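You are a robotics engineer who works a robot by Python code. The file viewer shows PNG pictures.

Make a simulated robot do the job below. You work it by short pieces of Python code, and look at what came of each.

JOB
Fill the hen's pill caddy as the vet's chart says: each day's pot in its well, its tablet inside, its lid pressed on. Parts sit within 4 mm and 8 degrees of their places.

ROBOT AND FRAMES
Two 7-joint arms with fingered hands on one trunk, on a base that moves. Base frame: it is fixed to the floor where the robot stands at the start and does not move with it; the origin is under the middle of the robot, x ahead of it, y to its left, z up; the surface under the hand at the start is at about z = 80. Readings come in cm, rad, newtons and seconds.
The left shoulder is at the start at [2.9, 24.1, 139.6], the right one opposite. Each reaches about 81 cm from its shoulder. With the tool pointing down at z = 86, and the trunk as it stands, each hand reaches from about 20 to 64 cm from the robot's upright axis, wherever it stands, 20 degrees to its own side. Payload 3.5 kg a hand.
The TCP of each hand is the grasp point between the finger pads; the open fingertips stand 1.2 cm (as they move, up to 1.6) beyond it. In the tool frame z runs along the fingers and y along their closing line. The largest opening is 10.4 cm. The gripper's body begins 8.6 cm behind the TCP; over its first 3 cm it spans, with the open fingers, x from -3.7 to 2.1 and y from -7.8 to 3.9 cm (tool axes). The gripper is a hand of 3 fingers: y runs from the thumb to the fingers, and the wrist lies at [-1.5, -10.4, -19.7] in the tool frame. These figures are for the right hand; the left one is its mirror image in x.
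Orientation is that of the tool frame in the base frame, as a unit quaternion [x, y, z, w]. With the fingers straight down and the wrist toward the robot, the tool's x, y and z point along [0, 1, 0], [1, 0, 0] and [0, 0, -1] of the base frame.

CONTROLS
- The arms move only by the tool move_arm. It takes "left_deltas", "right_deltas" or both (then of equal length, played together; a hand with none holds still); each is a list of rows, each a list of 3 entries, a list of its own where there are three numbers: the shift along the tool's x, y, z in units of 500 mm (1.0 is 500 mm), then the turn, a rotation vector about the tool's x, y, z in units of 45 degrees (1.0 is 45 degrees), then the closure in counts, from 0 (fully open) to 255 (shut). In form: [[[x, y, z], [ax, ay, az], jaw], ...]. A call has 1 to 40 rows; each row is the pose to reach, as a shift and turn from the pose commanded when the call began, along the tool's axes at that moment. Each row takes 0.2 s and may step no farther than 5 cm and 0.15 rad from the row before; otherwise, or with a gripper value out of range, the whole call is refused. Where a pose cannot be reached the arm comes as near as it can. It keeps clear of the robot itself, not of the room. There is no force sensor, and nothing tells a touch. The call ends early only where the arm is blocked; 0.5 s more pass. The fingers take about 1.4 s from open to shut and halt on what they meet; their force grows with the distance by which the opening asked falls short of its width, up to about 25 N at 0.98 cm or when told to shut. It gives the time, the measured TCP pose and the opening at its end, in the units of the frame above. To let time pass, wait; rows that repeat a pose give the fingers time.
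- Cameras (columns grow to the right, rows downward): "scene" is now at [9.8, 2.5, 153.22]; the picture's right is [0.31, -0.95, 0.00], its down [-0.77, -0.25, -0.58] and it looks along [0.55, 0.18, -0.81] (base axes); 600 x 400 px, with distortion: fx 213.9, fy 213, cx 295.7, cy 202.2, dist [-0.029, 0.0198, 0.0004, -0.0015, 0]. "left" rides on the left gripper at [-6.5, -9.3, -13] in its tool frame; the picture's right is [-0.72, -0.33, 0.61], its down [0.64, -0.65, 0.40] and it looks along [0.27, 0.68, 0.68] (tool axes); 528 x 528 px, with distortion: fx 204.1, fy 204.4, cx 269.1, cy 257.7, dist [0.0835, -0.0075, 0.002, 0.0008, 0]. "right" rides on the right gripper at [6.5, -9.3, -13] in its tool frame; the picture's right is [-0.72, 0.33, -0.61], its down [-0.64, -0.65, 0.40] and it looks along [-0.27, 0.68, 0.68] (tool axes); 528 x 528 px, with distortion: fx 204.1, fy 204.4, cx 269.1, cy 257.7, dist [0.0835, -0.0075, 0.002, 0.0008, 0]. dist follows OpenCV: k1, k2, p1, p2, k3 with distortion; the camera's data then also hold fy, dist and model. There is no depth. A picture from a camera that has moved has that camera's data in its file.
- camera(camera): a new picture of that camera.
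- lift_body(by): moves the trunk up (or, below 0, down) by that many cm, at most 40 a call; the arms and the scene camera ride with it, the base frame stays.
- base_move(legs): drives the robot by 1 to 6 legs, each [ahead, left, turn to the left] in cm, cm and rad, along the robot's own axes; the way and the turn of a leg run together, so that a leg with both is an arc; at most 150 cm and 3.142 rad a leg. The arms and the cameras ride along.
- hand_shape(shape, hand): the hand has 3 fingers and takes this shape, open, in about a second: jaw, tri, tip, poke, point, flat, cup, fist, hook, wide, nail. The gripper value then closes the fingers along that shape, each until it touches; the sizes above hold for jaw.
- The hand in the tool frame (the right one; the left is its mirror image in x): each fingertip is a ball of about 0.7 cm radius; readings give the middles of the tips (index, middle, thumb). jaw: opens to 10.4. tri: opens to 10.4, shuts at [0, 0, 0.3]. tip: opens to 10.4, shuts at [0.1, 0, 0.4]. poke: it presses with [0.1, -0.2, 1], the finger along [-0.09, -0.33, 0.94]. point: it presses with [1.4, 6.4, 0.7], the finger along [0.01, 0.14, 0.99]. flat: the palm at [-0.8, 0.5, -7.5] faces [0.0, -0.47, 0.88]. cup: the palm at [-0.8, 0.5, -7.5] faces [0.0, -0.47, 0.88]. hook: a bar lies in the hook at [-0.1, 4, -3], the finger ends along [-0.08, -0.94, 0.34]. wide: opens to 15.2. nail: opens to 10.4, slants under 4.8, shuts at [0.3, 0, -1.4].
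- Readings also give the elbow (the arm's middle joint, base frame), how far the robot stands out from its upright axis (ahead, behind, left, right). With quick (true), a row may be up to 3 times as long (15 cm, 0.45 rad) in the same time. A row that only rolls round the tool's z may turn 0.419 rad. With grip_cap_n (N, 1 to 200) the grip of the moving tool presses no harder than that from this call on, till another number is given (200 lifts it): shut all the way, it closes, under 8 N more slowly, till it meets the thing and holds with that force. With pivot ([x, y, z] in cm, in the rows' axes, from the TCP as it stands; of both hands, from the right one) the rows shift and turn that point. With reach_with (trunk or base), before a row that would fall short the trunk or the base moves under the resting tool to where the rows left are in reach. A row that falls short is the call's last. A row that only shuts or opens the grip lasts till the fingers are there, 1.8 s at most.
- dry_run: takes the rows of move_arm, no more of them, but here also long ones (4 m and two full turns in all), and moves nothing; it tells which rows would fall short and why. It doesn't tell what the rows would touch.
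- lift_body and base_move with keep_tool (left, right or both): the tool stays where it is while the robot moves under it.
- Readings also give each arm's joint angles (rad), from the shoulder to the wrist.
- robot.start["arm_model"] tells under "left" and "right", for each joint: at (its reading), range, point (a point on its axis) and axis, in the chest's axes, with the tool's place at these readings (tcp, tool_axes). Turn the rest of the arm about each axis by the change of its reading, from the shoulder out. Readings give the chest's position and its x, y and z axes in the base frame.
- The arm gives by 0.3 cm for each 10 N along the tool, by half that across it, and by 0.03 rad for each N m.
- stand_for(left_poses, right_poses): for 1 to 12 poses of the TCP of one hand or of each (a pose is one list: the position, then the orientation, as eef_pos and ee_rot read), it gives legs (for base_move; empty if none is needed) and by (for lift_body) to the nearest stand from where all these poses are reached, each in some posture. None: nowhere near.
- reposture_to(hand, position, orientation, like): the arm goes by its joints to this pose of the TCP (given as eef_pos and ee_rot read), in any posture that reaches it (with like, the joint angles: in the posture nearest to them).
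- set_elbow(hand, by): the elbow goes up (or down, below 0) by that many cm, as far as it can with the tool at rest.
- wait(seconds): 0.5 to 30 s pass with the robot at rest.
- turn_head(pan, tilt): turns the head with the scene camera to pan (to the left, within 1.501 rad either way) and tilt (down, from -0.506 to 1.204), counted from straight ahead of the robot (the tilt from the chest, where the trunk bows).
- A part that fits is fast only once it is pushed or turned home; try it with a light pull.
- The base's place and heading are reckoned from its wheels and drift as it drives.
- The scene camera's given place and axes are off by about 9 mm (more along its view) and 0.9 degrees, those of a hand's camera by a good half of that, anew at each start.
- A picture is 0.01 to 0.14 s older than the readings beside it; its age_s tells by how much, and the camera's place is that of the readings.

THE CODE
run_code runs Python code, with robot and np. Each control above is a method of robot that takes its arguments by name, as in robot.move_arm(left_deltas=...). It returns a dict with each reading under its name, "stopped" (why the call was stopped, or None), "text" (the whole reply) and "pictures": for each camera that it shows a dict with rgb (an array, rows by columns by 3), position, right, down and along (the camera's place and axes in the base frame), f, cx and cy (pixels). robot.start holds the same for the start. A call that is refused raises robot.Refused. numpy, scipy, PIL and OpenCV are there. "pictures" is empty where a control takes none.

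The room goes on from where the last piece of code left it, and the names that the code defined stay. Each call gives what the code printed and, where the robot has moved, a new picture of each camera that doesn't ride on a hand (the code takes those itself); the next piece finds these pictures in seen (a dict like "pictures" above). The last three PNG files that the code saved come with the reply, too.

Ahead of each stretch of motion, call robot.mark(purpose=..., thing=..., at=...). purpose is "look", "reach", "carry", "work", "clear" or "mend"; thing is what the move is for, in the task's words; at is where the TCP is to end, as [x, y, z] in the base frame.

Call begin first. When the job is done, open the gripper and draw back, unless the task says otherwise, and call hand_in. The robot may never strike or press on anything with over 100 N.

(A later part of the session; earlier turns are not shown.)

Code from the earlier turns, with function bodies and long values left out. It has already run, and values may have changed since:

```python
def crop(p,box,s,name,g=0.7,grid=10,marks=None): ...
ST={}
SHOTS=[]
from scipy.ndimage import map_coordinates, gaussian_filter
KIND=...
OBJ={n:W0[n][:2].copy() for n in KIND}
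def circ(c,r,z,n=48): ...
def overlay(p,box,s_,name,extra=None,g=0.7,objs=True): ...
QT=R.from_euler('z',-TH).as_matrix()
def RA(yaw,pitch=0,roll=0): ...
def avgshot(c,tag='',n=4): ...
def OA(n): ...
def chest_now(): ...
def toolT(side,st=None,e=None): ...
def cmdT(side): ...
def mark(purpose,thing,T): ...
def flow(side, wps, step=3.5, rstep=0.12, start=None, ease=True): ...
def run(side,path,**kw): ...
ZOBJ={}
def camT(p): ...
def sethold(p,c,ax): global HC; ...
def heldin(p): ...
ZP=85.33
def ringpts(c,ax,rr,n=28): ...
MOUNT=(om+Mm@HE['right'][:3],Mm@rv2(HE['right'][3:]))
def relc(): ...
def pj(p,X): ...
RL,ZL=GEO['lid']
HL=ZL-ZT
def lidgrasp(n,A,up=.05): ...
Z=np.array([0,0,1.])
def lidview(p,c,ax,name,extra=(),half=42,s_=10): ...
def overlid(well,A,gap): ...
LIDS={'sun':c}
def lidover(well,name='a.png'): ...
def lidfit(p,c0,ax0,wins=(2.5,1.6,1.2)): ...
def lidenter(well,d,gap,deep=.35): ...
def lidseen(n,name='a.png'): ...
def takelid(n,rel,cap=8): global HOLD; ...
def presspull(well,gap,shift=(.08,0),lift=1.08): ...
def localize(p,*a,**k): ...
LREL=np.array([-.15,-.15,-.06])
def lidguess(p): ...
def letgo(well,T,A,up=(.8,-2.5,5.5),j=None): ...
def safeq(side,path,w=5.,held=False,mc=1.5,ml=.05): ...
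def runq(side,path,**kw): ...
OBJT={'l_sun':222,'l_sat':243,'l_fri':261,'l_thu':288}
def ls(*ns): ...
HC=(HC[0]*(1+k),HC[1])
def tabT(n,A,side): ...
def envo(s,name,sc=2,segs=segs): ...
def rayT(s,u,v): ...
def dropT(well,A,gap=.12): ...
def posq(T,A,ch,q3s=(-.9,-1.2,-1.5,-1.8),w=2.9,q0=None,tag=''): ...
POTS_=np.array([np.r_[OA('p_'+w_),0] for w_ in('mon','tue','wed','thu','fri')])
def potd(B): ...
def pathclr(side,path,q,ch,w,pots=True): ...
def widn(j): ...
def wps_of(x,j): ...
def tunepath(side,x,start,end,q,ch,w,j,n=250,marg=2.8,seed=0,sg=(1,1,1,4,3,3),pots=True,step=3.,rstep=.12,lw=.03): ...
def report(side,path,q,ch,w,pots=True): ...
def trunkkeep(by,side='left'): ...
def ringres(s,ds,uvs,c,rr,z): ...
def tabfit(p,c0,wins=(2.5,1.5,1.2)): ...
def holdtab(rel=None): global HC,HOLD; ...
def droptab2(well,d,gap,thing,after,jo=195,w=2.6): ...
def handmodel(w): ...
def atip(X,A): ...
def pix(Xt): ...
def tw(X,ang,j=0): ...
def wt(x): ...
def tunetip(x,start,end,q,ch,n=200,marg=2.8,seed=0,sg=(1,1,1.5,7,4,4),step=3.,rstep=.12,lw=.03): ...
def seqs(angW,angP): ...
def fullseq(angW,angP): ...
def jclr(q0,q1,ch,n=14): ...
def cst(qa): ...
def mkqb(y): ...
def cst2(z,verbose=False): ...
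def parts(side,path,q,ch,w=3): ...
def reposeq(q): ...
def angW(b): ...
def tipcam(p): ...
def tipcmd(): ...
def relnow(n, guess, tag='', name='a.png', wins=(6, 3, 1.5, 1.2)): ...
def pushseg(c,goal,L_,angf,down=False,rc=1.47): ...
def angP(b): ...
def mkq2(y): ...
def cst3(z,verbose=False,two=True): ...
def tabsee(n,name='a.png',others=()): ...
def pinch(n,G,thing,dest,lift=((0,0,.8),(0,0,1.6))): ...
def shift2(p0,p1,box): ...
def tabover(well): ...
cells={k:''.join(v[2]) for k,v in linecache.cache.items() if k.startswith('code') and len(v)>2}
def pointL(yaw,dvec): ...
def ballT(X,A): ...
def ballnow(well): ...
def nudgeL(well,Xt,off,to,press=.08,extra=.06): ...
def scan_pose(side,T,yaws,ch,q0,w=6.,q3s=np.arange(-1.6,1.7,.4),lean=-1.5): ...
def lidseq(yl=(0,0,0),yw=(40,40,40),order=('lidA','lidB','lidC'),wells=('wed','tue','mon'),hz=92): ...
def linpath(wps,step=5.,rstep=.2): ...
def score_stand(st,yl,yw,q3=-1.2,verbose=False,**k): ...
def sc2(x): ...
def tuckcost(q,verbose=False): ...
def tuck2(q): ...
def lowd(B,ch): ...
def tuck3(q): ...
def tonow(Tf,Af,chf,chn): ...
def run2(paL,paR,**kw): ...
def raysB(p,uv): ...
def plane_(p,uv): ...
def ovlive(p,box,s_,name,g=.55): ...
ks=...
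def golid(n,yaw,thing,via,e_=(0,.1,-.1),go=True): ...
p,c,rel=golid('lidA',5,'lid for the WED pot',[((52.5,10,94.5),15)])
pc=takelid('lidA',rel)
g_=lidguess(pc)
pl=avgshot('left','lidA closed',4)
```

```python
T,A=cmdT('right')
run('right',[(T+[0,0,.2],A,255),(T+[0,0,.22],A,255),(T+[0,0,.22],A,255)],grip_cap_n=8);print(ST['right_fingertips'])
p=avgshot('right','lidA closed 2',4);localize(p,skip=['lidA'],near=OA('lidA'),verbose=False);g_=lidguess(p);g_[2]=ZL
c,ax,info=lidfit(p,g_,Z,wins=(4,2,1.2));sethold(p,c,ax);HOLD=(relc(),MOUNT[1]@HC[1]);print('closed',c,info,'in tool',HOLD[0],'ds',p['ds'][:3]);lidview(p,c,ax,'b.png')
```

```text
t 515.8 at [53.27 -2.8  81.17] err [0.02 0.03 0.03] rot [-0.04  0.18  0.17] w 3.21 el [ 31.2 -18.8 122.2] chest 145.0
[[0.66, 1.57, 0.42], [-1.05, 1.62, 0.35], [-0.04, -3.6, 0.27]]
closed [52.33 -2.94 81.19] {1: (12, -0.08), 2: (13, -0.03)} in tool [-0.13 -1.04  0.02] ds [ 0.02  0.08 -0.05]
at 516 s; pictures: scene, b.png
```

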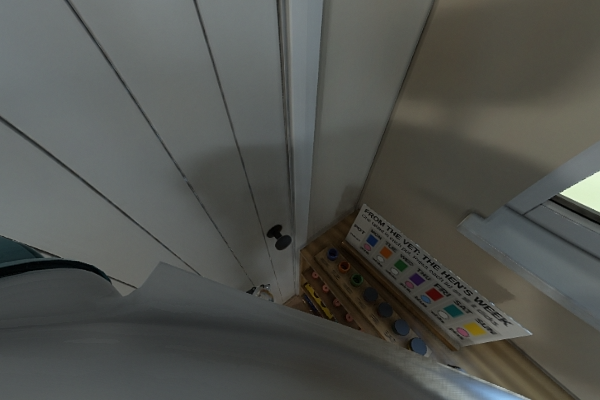

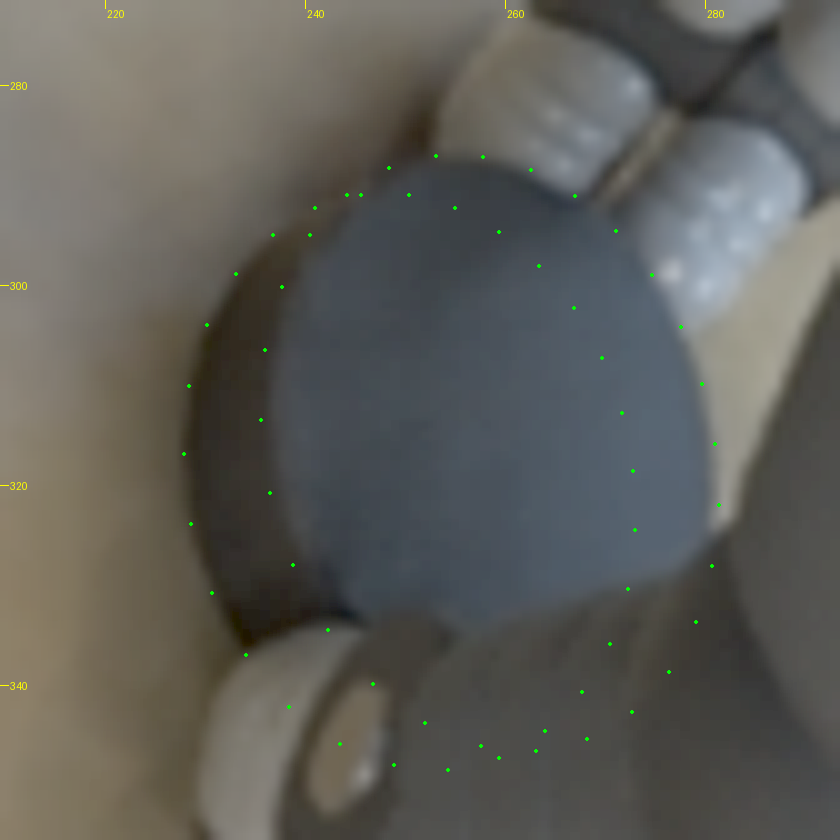

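```python
for p_ in SHOTS:
    if p_['cam']=='right' and (('lid' in p_['tag'] and ('closed' in p_['tag'] or 'over' in p_['tag'] or 'lifted' in p_['tag'])) or 'pressed' in p_['tag'] or p_['tag'].startswith('pull')): print(p_['tag'],p_['st']['right_gripper_width'],p_['st']['right_fingertips'])
```

```text
lidD closed 3.7 [[0.58, 2.33, 0.4], [-1.06, 2.27, 0.39], [-0.05, -3.06, 0.28]]
lidD lifted 3.62 [[0.58, 2.33, 0.4], [-1.1, 2.25, 0.42], [-0.04, -2.93, 0.26]]
lid over sun 3.63 [[0.58, 2.33, 0.4], [-1.1, 2.25, 0.42], [-0.15, -2.89, 0.36]]
lidF closed 3.61 [[0.78, 2.18, 0.41], [-1.03, 2.17, 0.32], [-0.01, -2.93, 0.3]]
lid over sat 3.46 [[0.6, 2.19, 0.42], [-1.1, 2.33, 0.39], [-0.01, -2.93, 0.3]]
lid over sat 3.46 [[0.6, 2.19, 0.42], [-1.1, 2.33, 0.39], [-0.01, -2.93, 0.3]]
pull sat 3.35 [[0.64, 2.11, 0.38], [-1.04, 2.27, 0.4], [0.02, -2.85, 0.28]]
pull sat 3.35 [[0.64, 2.11, 0.38], [-1.04, 2.27, 0.4], [0.02, -2.85, 0.28]]
pull sat 3.35 [[0.64, 2.11, 0.38], [-1.04, 2.27, 0.4], [0.02, -2.85, 0.28]]
lidG closed 3.66 [[0.6, 2.47, 0.46], [-1.09, 2.29, 0.39], [0.01, -2.78, 0.27]]
lid over fri 3.56 [[0.6, 2.47, 0.46], [-1.1, 2.16, 0.43], [0.01, -2.78, 0.27]]
fri pressed 3.49 [[0.6, 2.26, 0.48], [-1.07, 2.05, 0.27], [-0.11, -2.79, 0.29]]
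pull fri 3.45 [[0.6, 2.26, 0.48], [-1.14, 2.08, 0.42], [0.11, -2.72, 0.32]]
pull fri 3.45 [[0.6, 2.26, 0.48], [-1.14, 2.08, 0.42], [0.11, -2.72, 0.32]]
lidE closed 3.75 [[0.61, 2.41, 0.39], [-1.07, 2.51, 0.22], [-0.04, -2.75, 0.23]]
lid over thu 0.01 [[0.61, 0.36, 0.41], [-1.05, 0.4, 0.29], [-0.13, -0.45, 0.16]]
lidE closed 3.41 [[0.56, 1.65, 0.42], [-1.1, 1.86, 0.48], [-0.06, -3.62, 0.33]]
lidE lifted 3.21 [[0.56, 1.65, 0.42], [-1.1, 1.86, 0.48], [-0.06, -3.47, 0.37]]
lid over thu 3.2 [[0.56, 1.65, 0.42], [-1.17, 1.66, 0.39], [0.02, -3.47, 0.33]]
thu pressed 3.21 [[0.59, 1.64, 0.31], [-1.09, 1.71, 0.35], [-0.12, -3.4, 0.3]]
pull thu 3.09 [[0.59, 1.67, 0.4], [-1.09, 1.71, 0.35], [-0.12, -3.4, 0.3]]
pull thu 3.11 [[0.59, 1.67, 0.4], [-1.09, 1.71, 0.35], [-0.12, -3.4, 0.3]]
lidA closed 5.09 [[0.62, 3.03, 0.33], [-1.13, 2.68, 0.44], [-0.02, -3.85, 0.3]]
lidA closed 2 3.21 [[0.66, 1.57, 0.42], [-1.05, 1.62, 0.35], [-0.04, -3.6, 0.27]]
at 516 s; pictures: none, as the robot has not moved
```

```python
def tolid(well,yaw,via,gap=1.9,e_=(0,.05,-.05),w0=3.0):
    A2=RA(yaw,-1.4,-1.5);T,A=cmdT('right');T2=overlid(well,A2,gap)-np.array(e_);mark('carry','lid onto the %s pot'%well.upper(),T2-[0,0,gap+.8])
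    T1=T+[-.1,.05,2.0]
    path=flow('right',[(v,RA(y,-1.4,-1.5),255) for v,y in via]+[(T2+[0,-2.,.6],A2,255),(T2,A2,255)],step=3.8,start=(T1,A,255))
    pre=[(T+[0,0,.7],A,255),(T1,A,255)];safeq('right',pre+path,w=3.7,mc=2);report('right',pre+path,np.array(ST['right_joint angles']),chest_now(),3.7)
    run('right',pre);assert ST['right_gripper_width']>w0;print(ST['right_fingertips'])
    runq('right',path);assert ST['right_gripper_width']>w0-.1
    return lidover(well)
d,gap,c,p=tolid('wed',40,[((53.3,-1.2,87.6),8),((54,6,89.8),18),((54,18,90),33)])
def sideview(tag,well,c,name='b.png',half=(30,26),s_=16,extra=()):
    pl=avgshot('left',tag,6);localize(pl,skip=['p_'+well],near=OA(well),verbose=False);u,v=pj(pl,np.r_[OA(well),85.5])[0];print('left ds',pl['ds'][:3])
    overlay(pl,(int(u-half[0]),int(v-half[1]),int(u+half[0]),int(v+half[1])),s_,name,objs=False,g=.5,extra=np.concatenate([ringpts(c,Z,RL)[::2],ringpts(c-HL*Z,Z,RL)[::2],circ(OA('p_'+well),1.79,82.45,14),circ(OA('p_'+well),1.79,ZP,14)]+list(extra))@QT);return pl
pl=sideview('lid over wed','wed',c)
```

```text
14 [('middle-chart', (4.2, 13)), ('index-foot', (4.4, 0)), ('tip-foot', (5.4, 13)), ('tip-table', (5.8, 0))] lim 0.39 (1, 3) q6 0.6 self 3.6 ik 0.0 dq 0.14 q [ 0.04  0.27 -0.8   1.57 -0.32 -0.93  0.9 ] el [ 41.  -2. 115.]
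14 {'pots': (1.7, 13)} q [ 0.04  0.27 -0.8   1.57 -0.32 -0.93  0.9 ]
t 516.6 at [53.26 -2.73 83.35] err [0.11 0.06 0.21] rot [-0.04  0.18  0.17] w 3.04 el [ 31.5 -20.2 123.6] chest 145.01
[[0.76, 1.55, 0.43], [-1.0, 1.5, 0.36], [-0.04, -3.6, 0.27]]
t 519.5 at [54.19 31.94 88.34] err [ 0.01  0.05 -0.01] rot [-0.44  0.06  0.05] w 2.97 el [ 40.8  -2.2 115.4] chest 145.01
   q [ 0.04  0.27 -0.8   1.57 -0.32 -0.94  0.89]
lid [53.45 31.22 88.29] {1: (11, -0.04), 2: (14, -0.03)} shift [-0.   -0.04 -0.  ] in tool [-0.13 -1.08  0.02] by fingers [-0.19 -1.01  2.64] tilt [-0.14  0.26] | pot [53.53 31.15] 12 [0.02 0.04] map [53.46 31.17] ds [-0.06 -0.01  0.05]
corr [ 0.08 -0.07] gap 1.93
no features
left ds [0. 0. 0.]
at 519 s; pictures: scene, a.png, b.png
```

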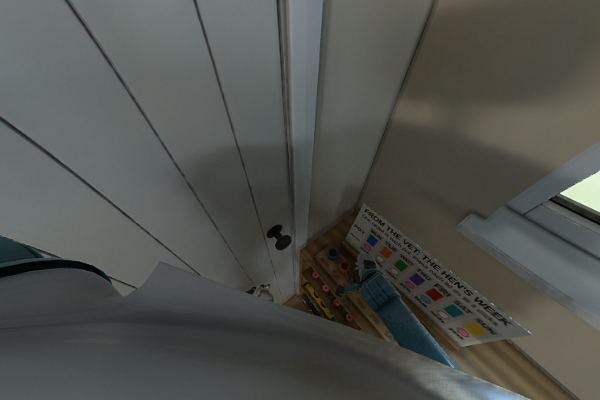

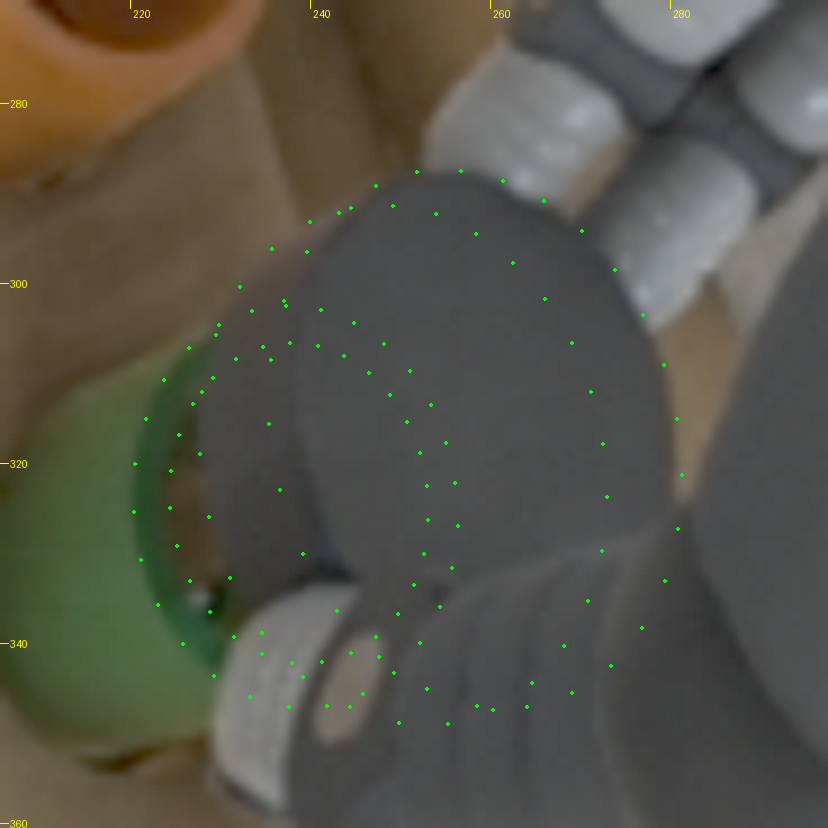

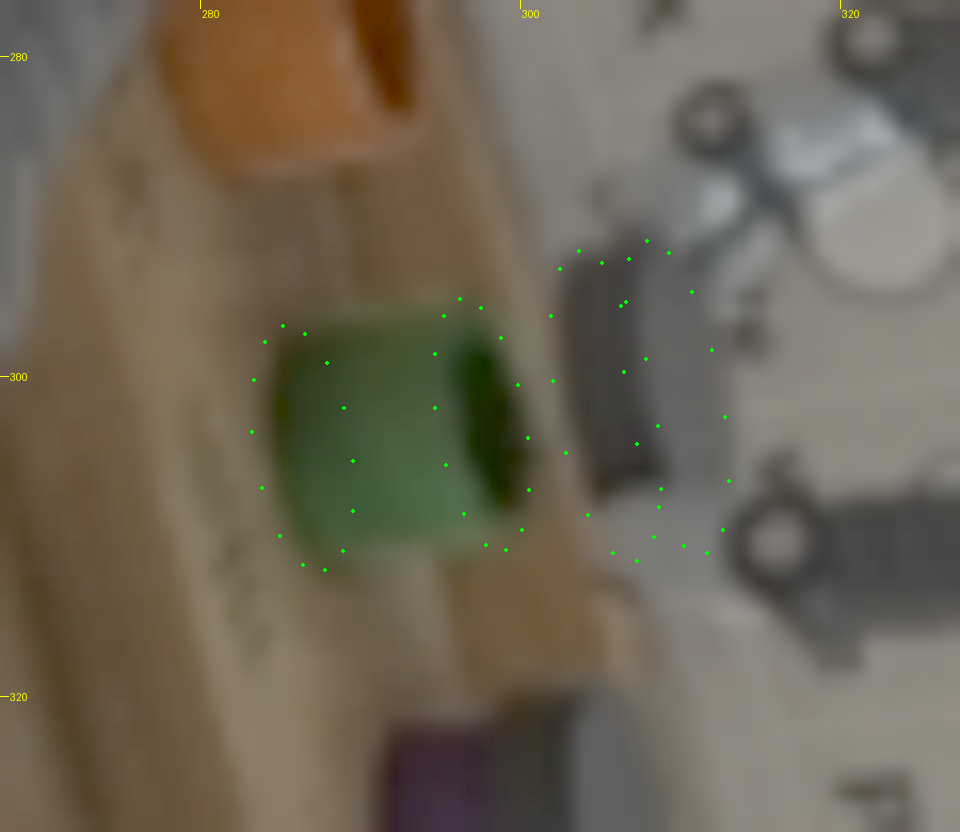

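```python
ls('cylsil','ringpts')
def prof(p,P0,P1,n=41,wd=(-1.5,-.75,0,.75,1.5)):
    a_,b_=pj(p,P0)[0],pj(p,P1)[0];u_=(b_-a_)/np.linalg.norm(b_-a_);n_=np.array([-u_[1],u_[0]]);t=np.linspace(0,1,n)
    return np.mean([[map_coordinates(p['g'][...,k],(a_+t[:,None]*(b_-a_)+e*n_)[:,::-1].T,order=3) for k in range(3)] for e in wd],0).T
def sideedges(pl,well,c,show=True):
    import matplotlib;matplotlib.use('Agg');import matplotlib.pyplot as plt
    o=camT(pl)[0];P=np.r_[OA('p_'+well),0];v=np.r_[o[:2]-P[:2],0];v/=np.linalg.norm(v);s_=np.cross(Z,v);fig,ax=plt.subplots(3,1,figsize=(11,10))
    zz=np.linspace(84,90,121);I=prof(pl,P+v*1.43*0+Z*84+v*2.17,P+Z*90+v*2.17,121);ax[0].plot(zz,I.mean(1));ax[0].plot(zz[1:],np.linalg.norm(np.diff(I,axis=0),axis=1)*10)
    for Q in (np.r_[P[:2],ZP]+v*1.43,np.r_[P[:2],ZP]-v*1.79,c-HL*Z+v*RL,c+v*RL,c-v*RL):
        dd=Q-o;t_=((P+v*2.17-o)@v)/(dd@v);ax[0].axvline(o[2]+dd[2]*t_,c='k',lw=.5)
    ax[0].grid(axis='x');ss=np.linspace(-3,3,121)
    I=prof(pl,P+Z*84.3-3*s_,P+Z*84.3+3*s_,121);ax[1].plot(ss,I);ax[1].plot(ss[1:]-.025,np.linalg.norm(np.diff(I,axis=0),axis=1)*10,'k');[ax[1].axvline(x,c='k',lw=.5) for x in(-1.79,1.79)]
    I=prof(pl,P+Z*(c[2]-.7)-3*s_,P+Z*(c[2]-.7)+3*s_,121,wd=(-.6,0,.6));ax[2].plot(ss,I);ax[2].plot(ss[1:]-.025,np.linalg.norm(np.diff(I,axis=0),axis=1)*10,'k');[ax[2].axvline(x+(c-P)@s_,c='k',lw=.5) for x in(-RL,RL)]
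    for x in ax: x.minorticks_on()
    print('side axis',s_);fig.savefig('c.png',dpi=80);plt.close(fig)
try: sideedges(pl,'wed',c)
except Exception as e: print(e)
```

```text
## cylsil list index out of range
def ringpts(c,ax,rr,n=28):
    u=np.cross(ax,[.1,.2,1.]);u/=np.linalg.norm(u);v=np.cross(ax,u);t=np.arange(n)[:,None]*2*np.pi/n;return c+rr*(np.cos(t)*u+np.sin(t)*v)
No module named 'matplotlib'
at 519 s; pictures: none, as the robot has not moved
```

```python
def peaks(x,I,thr=1.0):
    g=np.linalg.norm(np.gradient(I,axis=0),axis=1);out=[]
    for i in range(2,len(g)-2):
        if g[i]>g[i-1] and g[i]>=g[i+1] and g[i]>thr:
            dx=.5*(g[i-1]-g[i+1])/(g[i-1]-2*g[i]+g[i+1]);out.append((round(float(x[i]+dx*(x[1]-x[0])),2),round(float(g[i]),1)))
    return out
def sideedges(pl,P2,c,zpot=84.0,top=True):
    o=camT(pl)[0];P=np.r_[P2,0];v=np.r_[o[:2]-P[:2],0];v/=np.linalg.norm(v);s_=np.cross(Z,v)
    zz=np.linspace(81.5,90,171);I=prof(pl,P+Z*81.5+v*2.17,P+Z*90+v*2.17,171);ex=[]
    for n,Q in (('foot',np.r_[P[:2],82.45]+v*1.82),('potin',np.r_[P[:2],ZP]+v*1.43),('potfar',np.r_[P[:2],ZP]-v*1.79),('lidbot',c-HL*Z+v*RL),('lidtop',c+v*RL),('lidfar',c-v*RL)):
        dd=Q-o;t_=((P+v*2.17-o)@v)/(dd@v);ex.append('%s %.2f'%(n,o[2]+dd[2]*t_))
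    print('  z exp',ex);print('  z got',peaks(zz,I,.45));ss=np.linspace(-3,3,121)
    print('  pot sides',peaks(ss,prof(pl,P+Z*zpot-3*s_,P+Z*zpot+3*s_,121),.5),'axis',s_.round(2))
    print('  lid sides exp',np.round([(c-P)@s_-RL,(c-P)@s_+RL],2),peaks(ss,prof(pl,P+Z*(c[2]-.8)-3*s_,P+Z*(c[2]-.8)+3*s_,121,wd=(-.6,0,.6)),.5))
print('wed');sideedges(pl,OA('p_wed'),c)
print('thu');sideedges(pl,OA('l_thu'),np.r_[OA('l_thu'),85.57],83.3)
print('sat');sideedges(pl,OA('l_sat'),np.r_[OA('l_sat'),85.57],83.3)
print('tue');sideedges(pl,OA('p_tue'),np.r_[OA('p_tue'),85.57])
```

```text
wed
  z exp ['foot 82.61', 'potin 85.62', 'potfar 86.78', 'lidbot 87.25', 'lidtop 88.28', 'lidfar 89.59']
  z got [(81.58, 3.8), (82.03, 3.0), (82.74, 7.2), (83.14, 1.3), (83.99, 1.1), (85.16, 0.5), (85.64, 5.3), (86.66, 8.2), (87.2, 8.2), (87.66, 0.7), (88.5, 5.2), (89.73, 6.2)]
  pot sides [(-2.66, 0.5), (-2.01, 1.3), (-1.69, 3.7), (-0.27, 0.8), (1.49, 3.7)] axis [-0.28 -0.96  0.  ]
  lid sides exp [-2.22  2.13] [(-2.72, 2.2), (-2.28, 8.3), (0.12, 0.6), (0.71, 1.9), (1.16, 9.7), (2.57, 0.7), (2.86, 1.5)]
thu
  z exp ['foot 82.60', 'potin 85.61', 'potfar 86.72', 'lidbot 84.54', 'lidtop 85.57', 'lidfar 87.06']
  z got [(81.91, 4.6), (82.22, 1.0), (82.7, 7.0), (83.17, 1.6), (83.56, 0.6), (84.1, 0.8), (84.43, 0.6), (85.71, 5.9), (87.11, 3.9), (87.77, 4.0), (88.29, 0.5), (88.72, 1.2), (89.89, 4.9)]
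  pot sides [(-2.82, 0.9), (-2.44, 1.3), (-1.73, 6.0), (-0.63, 0.7), (0.42, 0.9), (1.54, 4.0), (2.18, 0.7)] axis [-0.39 -0.92  0.  ]
  lid sides exp [-2.17  2.17] [(-2.07, 5.1), (-0.33, 0.7), (2.0, 4.9), (2.32, 1.4)]
sat
  z exp ['foot 82.59', 'potin 85.58', 'potfar 86.57', 'lidbot 84.54', 'lidtop 85.57', 'lidfar 86.90']
  z got [(82.06, 3.9), (82.69, 8.2), (83.19, 1.3), (83.78, 1.1), (84.49, 1.7), (85.68, 10.2), (86.13, 0.8), (86.38, 0.9), (86.95, 1.9), (87.5, 2.9), (87.88, 4.7), (88.84, 2.7), (89.26, 2.3), (89.86, 0.9)]
  pot sides [(-2.42, 1.1), (-1.79, 7.3), (-1.35, 0.8), (-0.63, 0.9), (-0.18, 0.6), (0.9, 1.7), (1.53, 8.1), (2.29, 1.6), (2.63, 1.2)] axis [-0.57 -0.82  0.  ]
  lid sides exp [-2.17  2.17] [(-2.19, 8.9), (-1.7, 0.7), (1.16, 1.0), (1.94, 11.3), (2.38, 2.2), (2.68, 2.3)]
tue
  z exp ['foot 82.62', 'potin 85.63', 'potfar 86.82', 'lidbot 84.54', 'lidtop 85.57', 'lidfar 87.17']
  z got [(81.94, 2.5), (82.23, 1.3), (82.67, 4.1), (83.1, 2.8), (83.82, 0.7), (84.18, 0.5), (84.68, 0.7), (85.3, 2.9), (85.65, 10.0), (86.16, 0.7), (86.6, 7.9), (86.98, 3.2), (87.47, 5.1), (88.64, 1.2), (89.04, 1.4), (89.34, 0.5), (89.79, 6.6)]
  pot sides [(-2.48, 0.5), (-1.96, 4.0), (-1.64, 2.5), (-1.25, 0.7), (-0.57, 0.6), (0.43, 0.6), (0.99, 0.9), (1.43, 1.9), (1.75, 4.6), (2.17, 0.8)] axis [-0.16 -0.99  0.  ]
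  lid sides exp [-2.17  2.17] [(-2.71, 0.8), (-2.02, 3.2), (-1.64, 1.8), (-1.07, 0.6), (-0.13, 2.7), (0.29, 1.4), (0.61, 1.0), (1.0, 1.2), (1.44, 2.5), (1.74, 6.2)]
at 519 s; pictures: none, as the robot has not moved
```

```python
mark('work','press the lid onto the WED pot',cmdT('right')[0]+[0,-.1,-2.7])
p,c=lidenter('wed',np.array([.02,-.10]),1.95,deep=.33);print(ST['right_fingertips'])
pl=sideview('lid at wed','wed',c);sideedges(pl,OA('p_wed'),c,83.3)
```

```text
t 521.0 at [54.21 31.77 86.03] err [ 0.01 -0.01 -0.04] rot [-0.08 -0.   -0.05] w 2.98 el [ 40.3  -1.4 115.1] chest 145.01
lid at wed top by hold [53.43 31.14 86.06] shift [-0.01  0.01  0.  ] off [-0.01 -0.03] gap -0.3 2.98 ds [-0.04  0.08  0.04]
[[0.62, 1.5, 0.43], [-1.0, 1.5, 0.36], [-0.04, -3.6, 0.27]]
no features
left ds [0. 0. 0.]
  z exp ['foot 82.61', 'potin 85.62', 'potfar 86.77', 'lidbot 85.02', 'lidtop 86.05', 'lidfar 87.56']
  z got [(82.02, 2.4), (82.74, 6.5), (83.14, 1.3), (83.89, 0.7), (84.57, 0.7), (84.89, 1.1), (86.17, 3.6), (87.54, 9.0), (88.3, 0.5), (89.03, 0.9), (89.39, 0.6), (89.77, 0.5)]
  pot sides [(-2.53, 0.5), (-2.09, 0.7), (-1.75, 3.4), (-1.1, 0.7), (1.44, 3.7), (1.95, 1.2)] axis [-0.28 -0.96  0.  ]
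  lid sides exp [-2.13  2.21] [(-2.72, 1.0), (-2.1, 2.6), (0.27, 0.6), (0.69, 1.7), (1.18, 10.4), (2.51, 5.4), (2.9, 9.1)]
at 521 s; pictures: scene, a.png, b.png
```

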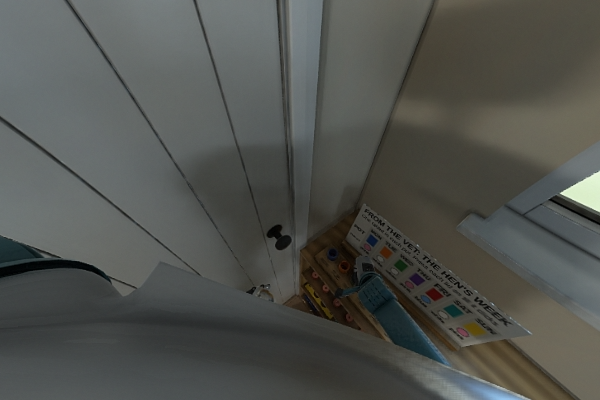

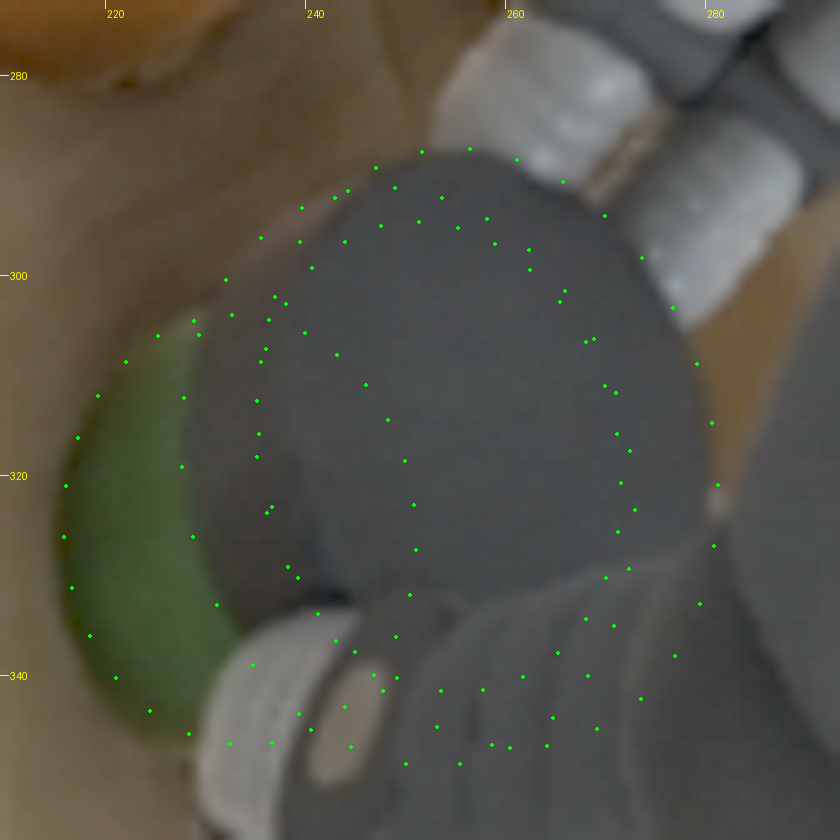

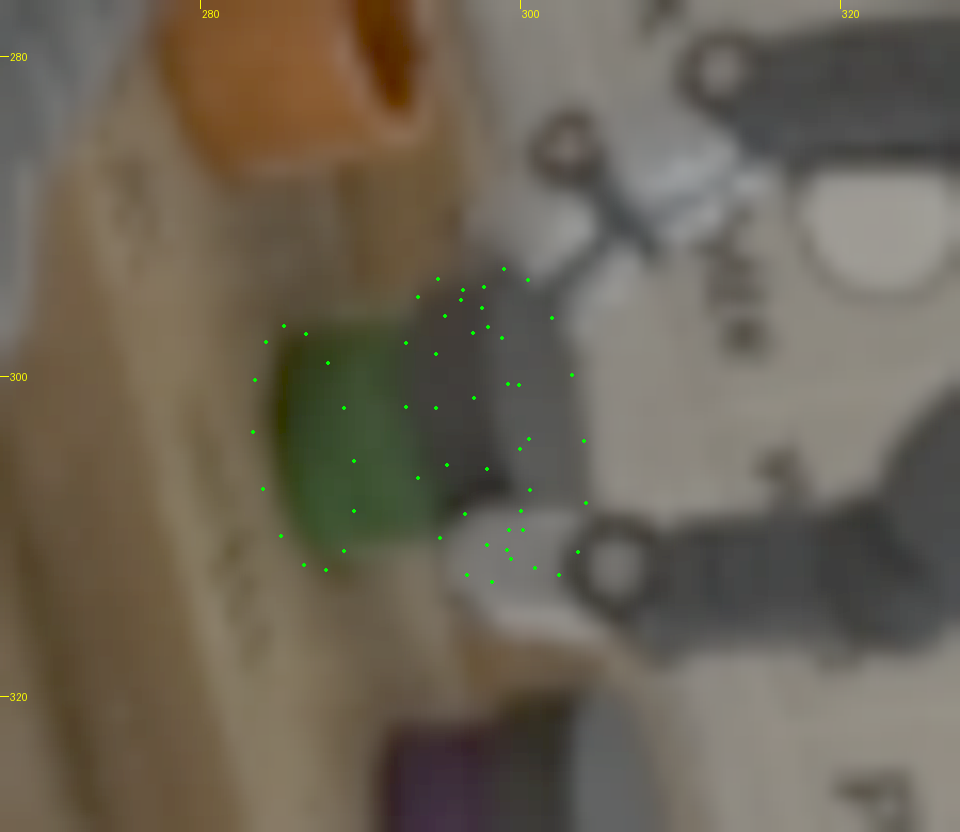

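```python
p,S0=presspull('wed',-.3,shift=(-.02,-.06),lift=1.25);print(ST['right_fingertips'])
c0,ax0=heldin(p);pl=sideview('pull wed','wed',c0,name='c.png');sideedges(pl,OA('p_wed'),c0,84.0)
```

```text
t 522.3 at [54.36 31.92 85.24] err [0.16 0.14 0.63] rot [ 0.01 -0.06  0.06] w 3.16 el [ 40.7  -0.8 115.3] chest 144.89
wed pressed top by hold [53.42 31.28 85.36] shift [-0.17  0.13  0.01] off [0.16 0.07] gap -1.0 3.16 ds [0.01 0.06 0.04]
t 523.6 at [54.13 31.7  86.77] err [-0.05 -0.02  0.06] rot [-0.09 -0.    0.05] w 3.12 el [ 40.5  -2.  115.2] chest 144.85
lid by hold [53.4  31.03 86.71] off well [-0.   -0.05] ds [-0.04  0.07 -0.05]
well rim at [211.12 333.06] lid edge 18.9
[[44 42 40 38 30 17 11 11 12 13 14 14 16 16 17 18 19 19 19 19 19 19 19 19
  18 15 16 16]
 [36 34 33 31 25 14 12 16 20 21 23 24 26 28 30 32 33 34 34 34 34 34 33 31
  25 18 16 15]
 [21 20 19 18 14  4  2  4  6  6  7  7  8  9 10 11 12 13 13 13 13 13 14 14
  14 12 13 13]]
[[0.6, 1.33, 0.33], [-0.98, 1.41, 0.33], [-0.04, -3.6, 0.27]]
no features
left ds [0. 0. 0.]
  z exp ['foot 82.61', 'potin 85.62', 'potfar 86.77', 'lidbot 85.67', 'lidtop 86.70', 'lidfar 88.15']
  z got [(81.58, 4.2), (82.02, 3.0), (82.73, 6.9), (83.14, 1.5), (83.87, 0.9), (84.13, 1.0), (85.35, 1.1), (85.66, 1.5), (87.04, 4.4), (87.88, 0.6), (88.34, 9.7), (89.02, 1.8), (89.86, 0.9)]
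  pot sides [(-1.48, 2.5), (-0.29, 0.6), (1.79, 4.6), (2.74, 1.2)] axis [-0.28 -0.96  0.  ]
  lid sides exp [-2.02  2.32] [(-2.79, 2.3), (-2.37, 1.7), (-1.93, 5.0), (0.17, 0.6), (0.62, 0.6), (0.95, 1.2), (1.38, 9.2), (2.61, 1.2)]
at 524 s; pictures: scene, b.png, a.png, c.png
```

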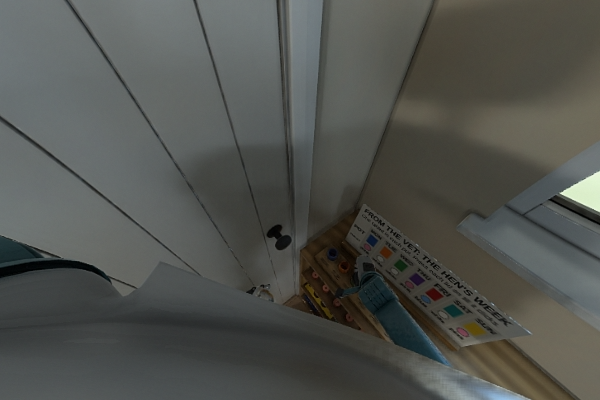

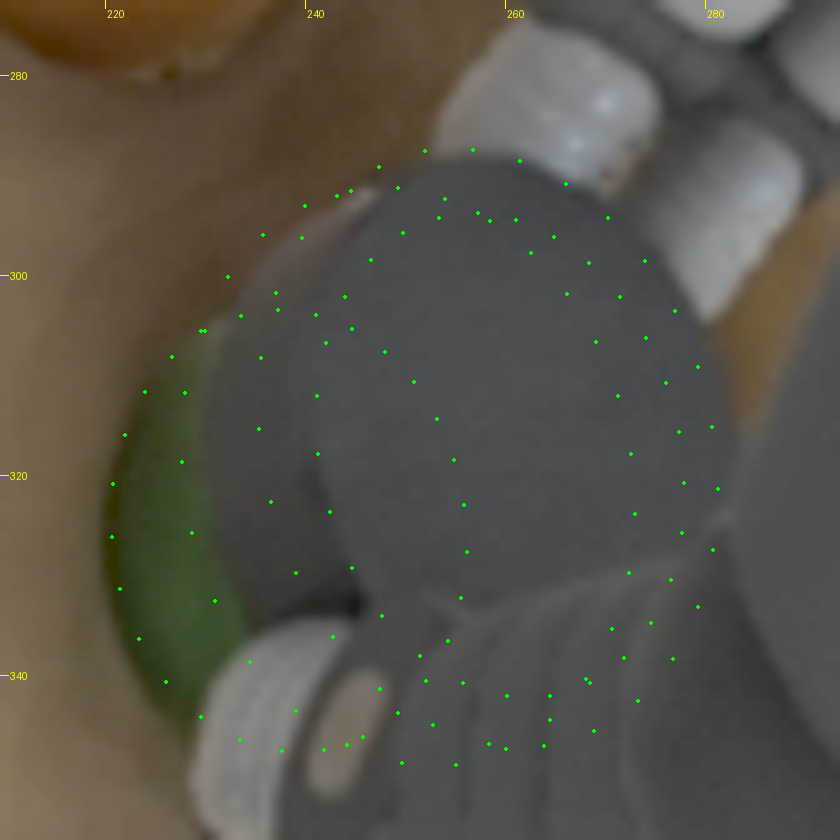

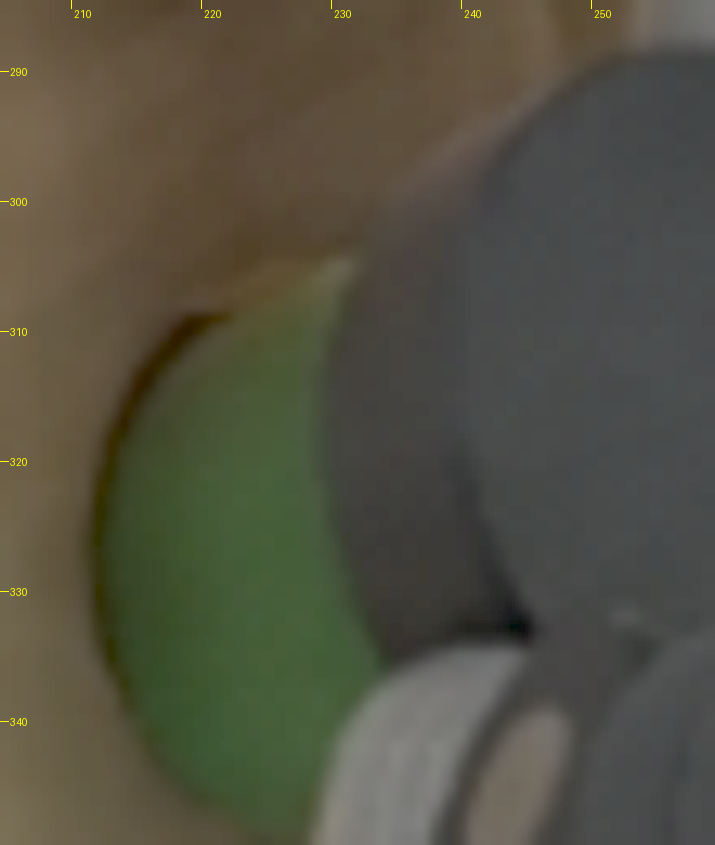

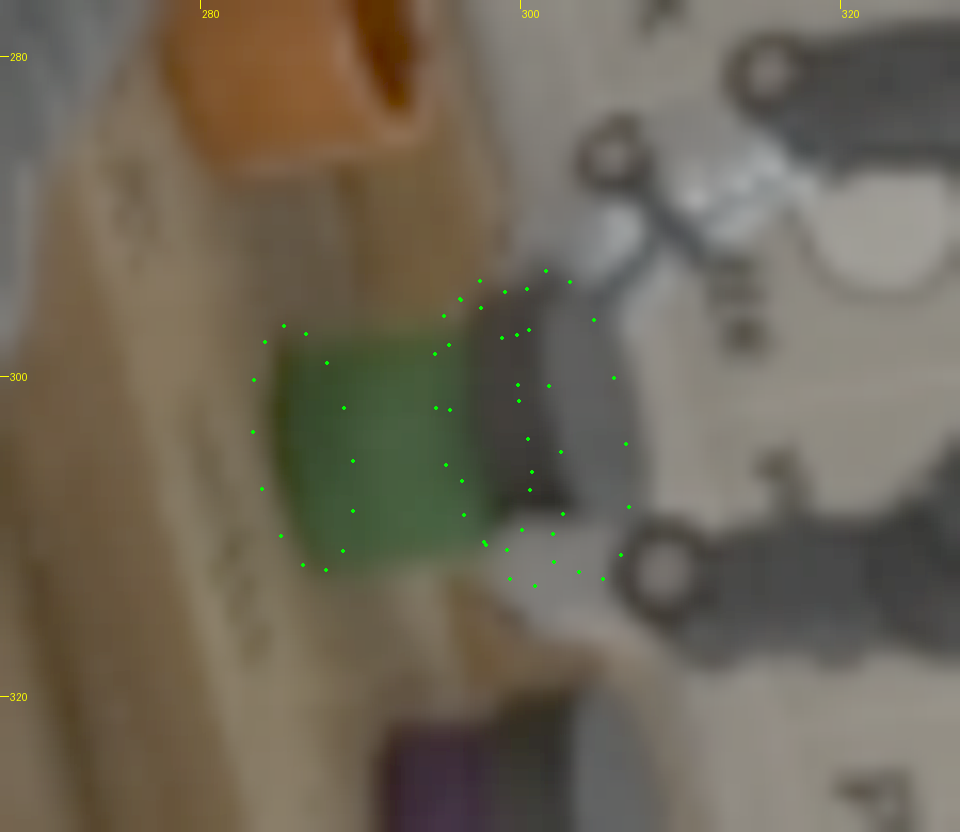

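```python
def setback2(well,lift,dxy):
    T,A=cmdT('right');D_=np.r_[dxy,0];mark('carry','%s pot back onto the floor of its well'%well.upper(),T+D_+[0,0,-lift])
    run('right',[(T+D_+[0,0,-.03],A,255),(T+D_+[0,0,-.2],A,255),(T+D_+[0,0,-.42],A,255),(T+D_+[0,0,-.62],A,255)])
    pl=avgshot('left','setback '+well,6);c0=cmdT('right')[0]+A@HOLD[0];sideedges(pl,OA('p_'+well),c0,83.6)
    p=avgshot('right','setback '+well,4);crop(p,(205,285,285,350),11,'a.png',g=.5);return (toolT('right')[0]-cmdT('right')[0])[2]
e1=setback2('wed',1.3,(.01,.13));print(e1)
```

```text
t 524.7 at [54.22 31.9  86.13] err [0.04 0.05 0.04] rot [-0.13  0.15 -0.05] w 3.06 el [ 40.4  -1.7 114.7] chest 144.85
  z exp ['foot 82.61', 'potin 85.62', 'potfar 86.78', 'lidbot 85.03', 'lidtop 86.06', 'lidfar 87.57']
  z got [(82.03, 2.3), (82.71, 6.3), (83.12, 1.4), (83.84, 0.7), (84.74, 1.1), (85.22, 0.9), (86.5, 4.5), (87.79, 9.2), (88.18, 1.0), (89.02, 1.1), (89.4, 0.6)]
  pot sides [(-2.45, 0.5), (-2.06, 0.8), (-1.73, 3.2), (-0.59, 0.5), (1.46, 4.1), (2.67, 0.6)] axis [-0.28 -0.96  0.  ]
  lid sides exp [-2.1   2.25] [(-2.92, 0.7), (-2.55, 0.6), (-2.09, 2.9), (0.67, 1.3), (1.14, 9.3), (2.35, 4.5), (2.83, 10.4)]
0.0355224914970762
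at 525 s; pictures: scene, a.png
```

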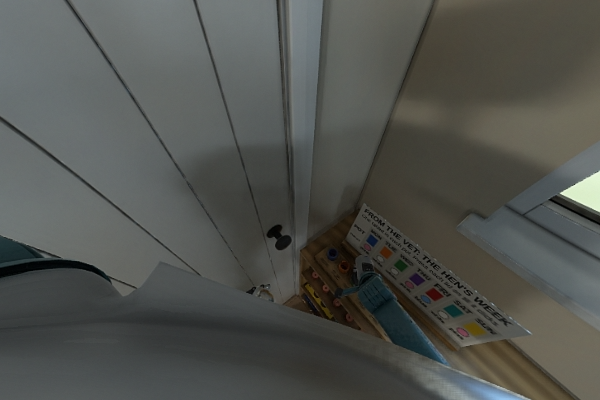

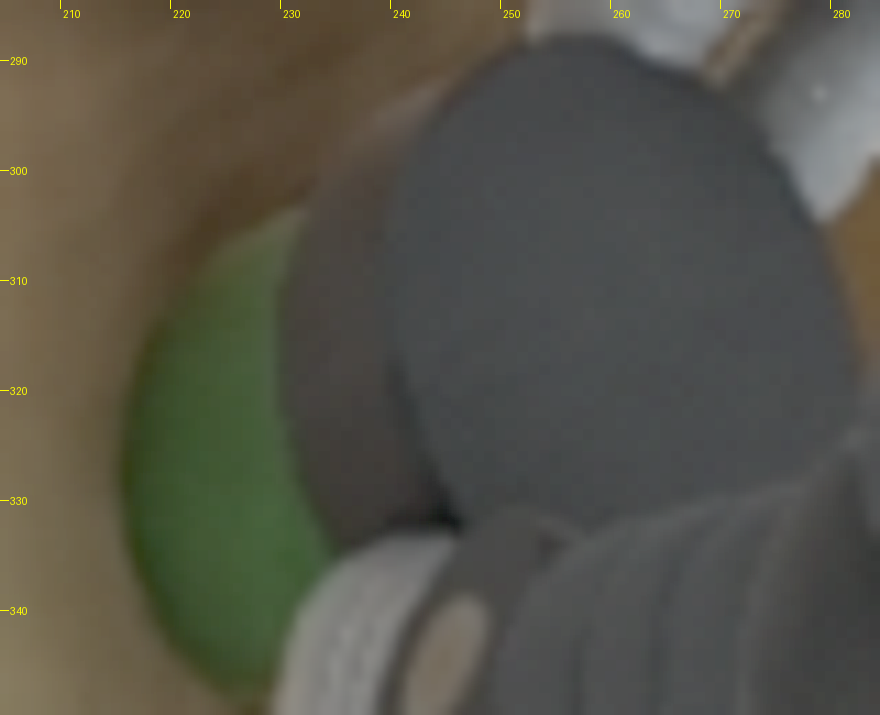

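```python
T,A=cmdT('right');T=T+[-.05,-.08,-.83]
run('right',[(T+[.01,.02,.4],A,255),(T,A,255)])
p=letgo('wed',T,A,up=(0,-2.5,5.5))
pl=sideview('wed done','wed',LIDS['wed']);sideedges(pl,OA('wed'),np.r_[OA('wed'),85.57],83.3)
```

```text
t 525.4 at [53.97 31.81 85.46] err [-0.16  0.04  0.2 ] rot [-0.09 -0.    0.05] w 3.03 el [ 40.5  -1.4 114.9] chest 144.86
jaw 90
6 rows; [('tip-foot', (2.5, 0)), ('middle-foot', (3.0, 0)), ('middle-chart', (3.2, 0)), ('index-foot', (3.6, 0))] lim 0.63 (2, 0) ikerr 0.0 self 3.2 q [-0.03  0.35 -0.76  1.75 -0.29 -1.    0.85] el [ 40.7  -5.4 115.7]
t 527.0 at [54.09 29.3  90.66] err [-0.04  0.02 -0.1 ] rot [-0.13  0.15  0.05] w 6.19 el [ 41.   -5.3 115.5] chest 144.8
wed lid [53.33 31.13 85.43] off pot [-0.13 -0.04] off well [-0.07  0.05] tilt [1.83 0.51] {1: (22, 0.03), 2: (10, -0.16), 5: (9, 0.1)}
no features
left ds [0. 0. 0.]
  z exp ['foot 82.61', 'potin 85.62', 'potfar 86.77', 'lidbot 84.54', 'lidtop 85.57', 'lidfar 87.12']
  z got [(81.58, 5.1), (82.06, 2.4), (82.68, 6.5), (83.11, 1.2), (83.66, 0.5), (84.01, 0.9), (84.35, 0.7), (85.64, 4.5), (86.72, 0.8), (87.17, 4.4), (87.78, 3.8), (88.77, 0.8), (89.08, 1.3), (89.67, 0.9)]
  pot sides [(-2.74, 0.6), (-2.52, 0.6), (-2.18, 0.8), (-1.72, 4.0), (0.61, 0.7), (1.52, 3.3), (2.05, 0.9), (2.54, 0.9)] axis [-0.28 -0.96  0.  ]
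  lid sides exp [-2.17  2.17] [(-2.83, 0.5), (-2.14, 5.0), (-1.27, 0.6), (1.94, 3.3), (2.88, 0.6)]
at 527 s; pictures: scene, a.png, b.png
```

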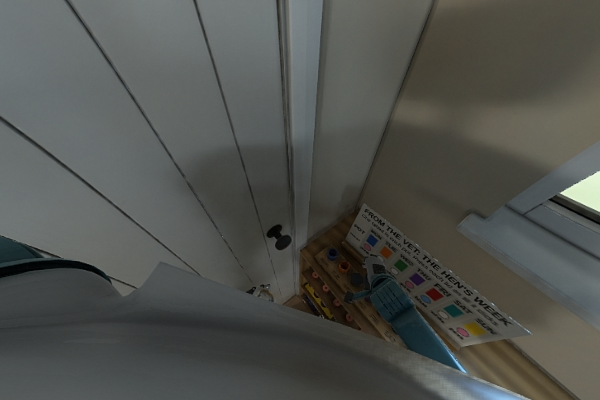

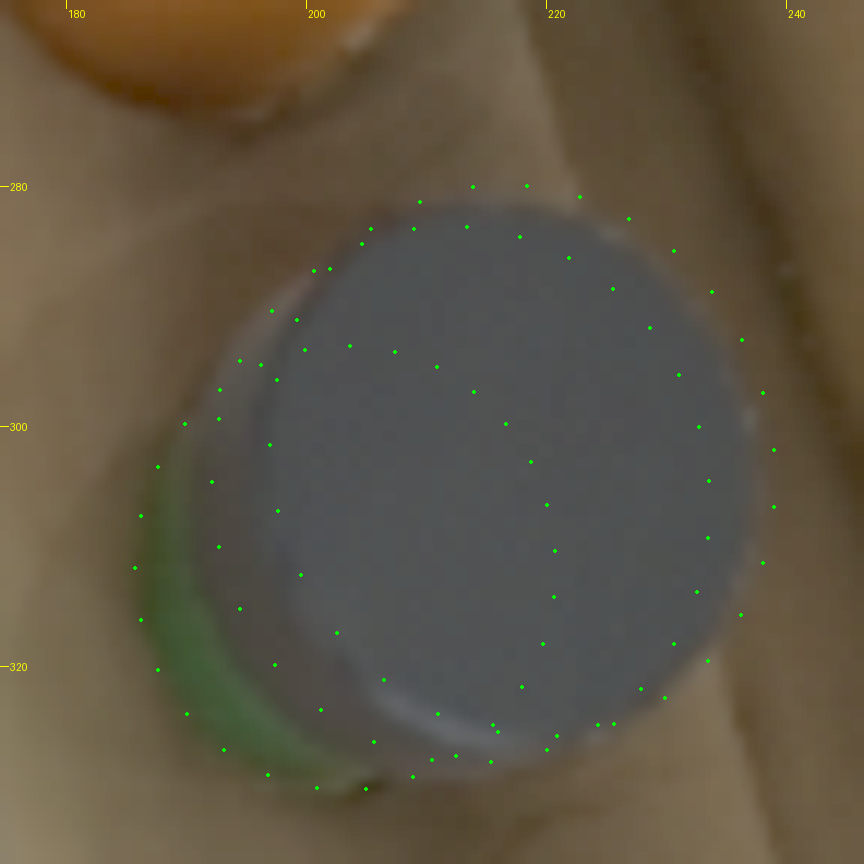

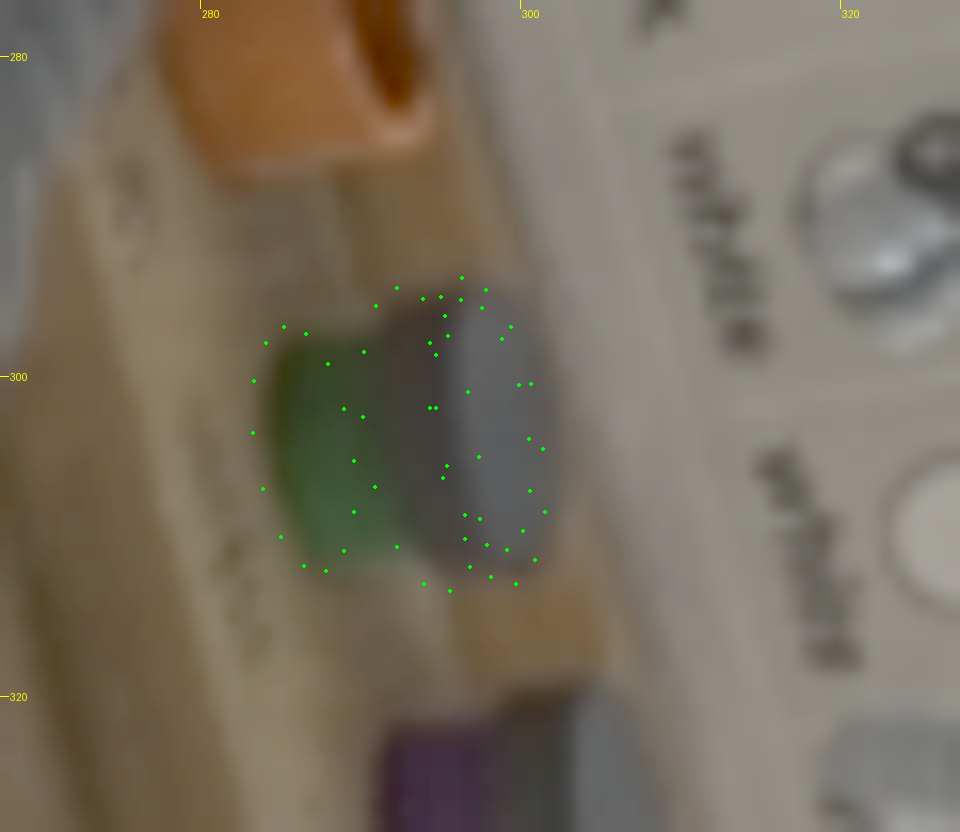

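```python
def addlid(well,c):
    n='l_'+well;OBJ[n]=(QT.T@np.r_[c[:2],0])[:2];KIND[n]='lid';ZOBJ[n]=85.57;OBJT[n]=ST['time_s']-.5
addlid('wed',np.array([53.38,31.10]))
via=[((54,13,91),25),((52,-4,89),-5)]
golid('lidB',-20,'lid for the TUE pot',via,e_=(0,0,0),go=False)
p,c,rel=golid('lidB',-20,'lid for the TUE pot',via,e_=(0,0,0))
```

```text
12 [('middle-chart', (4.4, 0)), ('index-chart', (6.7, 6)), ('tip-table', (6.9, 11)), ('tip-foot', (7.2, 0))] lim 0.22 (1, 9) q6 0.76 self 3.9 ik 0.0 dq 0.13 q [-0.84  0.49 -0.14  1.64 -0.7  -0.76  1.95] el [ 28. -21. 125.]
12 {'lim': (2.7, 9)} q [-0.84  0.49 -0.14  1.64 -0.7  -0.76  1.95]
12 [('middle-chart', (4.4, 0)), ('index-chart', (6.7, 6)), ('tip-table', (6.9, 11)), ('tip-foot', (7.2, 0))] lim 0.22 (1, 9) q6 0.76 self 3.9 ik 0.0 dq 0.13 q [-0.84  0.49 -0.14  1.64 -0.7  -0.76  1.95] el [ 28. -21. 125.]
12 {'lim': (2.7, 9)} q [-0.84  0.49 -0.14  1.64 -0.7  -0.76  1.95]
t 529.9 at [ 50.56 -11.73  83.03] err [-0.01  0.02  0.05] rot [-0.07  0.28 -0.16] w 5.94 el [ 27.9 -20.9 124.9] chest 144.65
   q [-0.84  0.48 -0.12  1.65 -0.68 -0.75  1.92]
no features
lidB seen [ 50.5  -12.27  81.19] {1: (16, -0.18), 2: (14, -0.13)} map [ 50.52 -11.9 ] in tool [-0.47  0.03  1.97] ds [0. 0. 0.]
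at 530 s; pictures: scene, a.png
```

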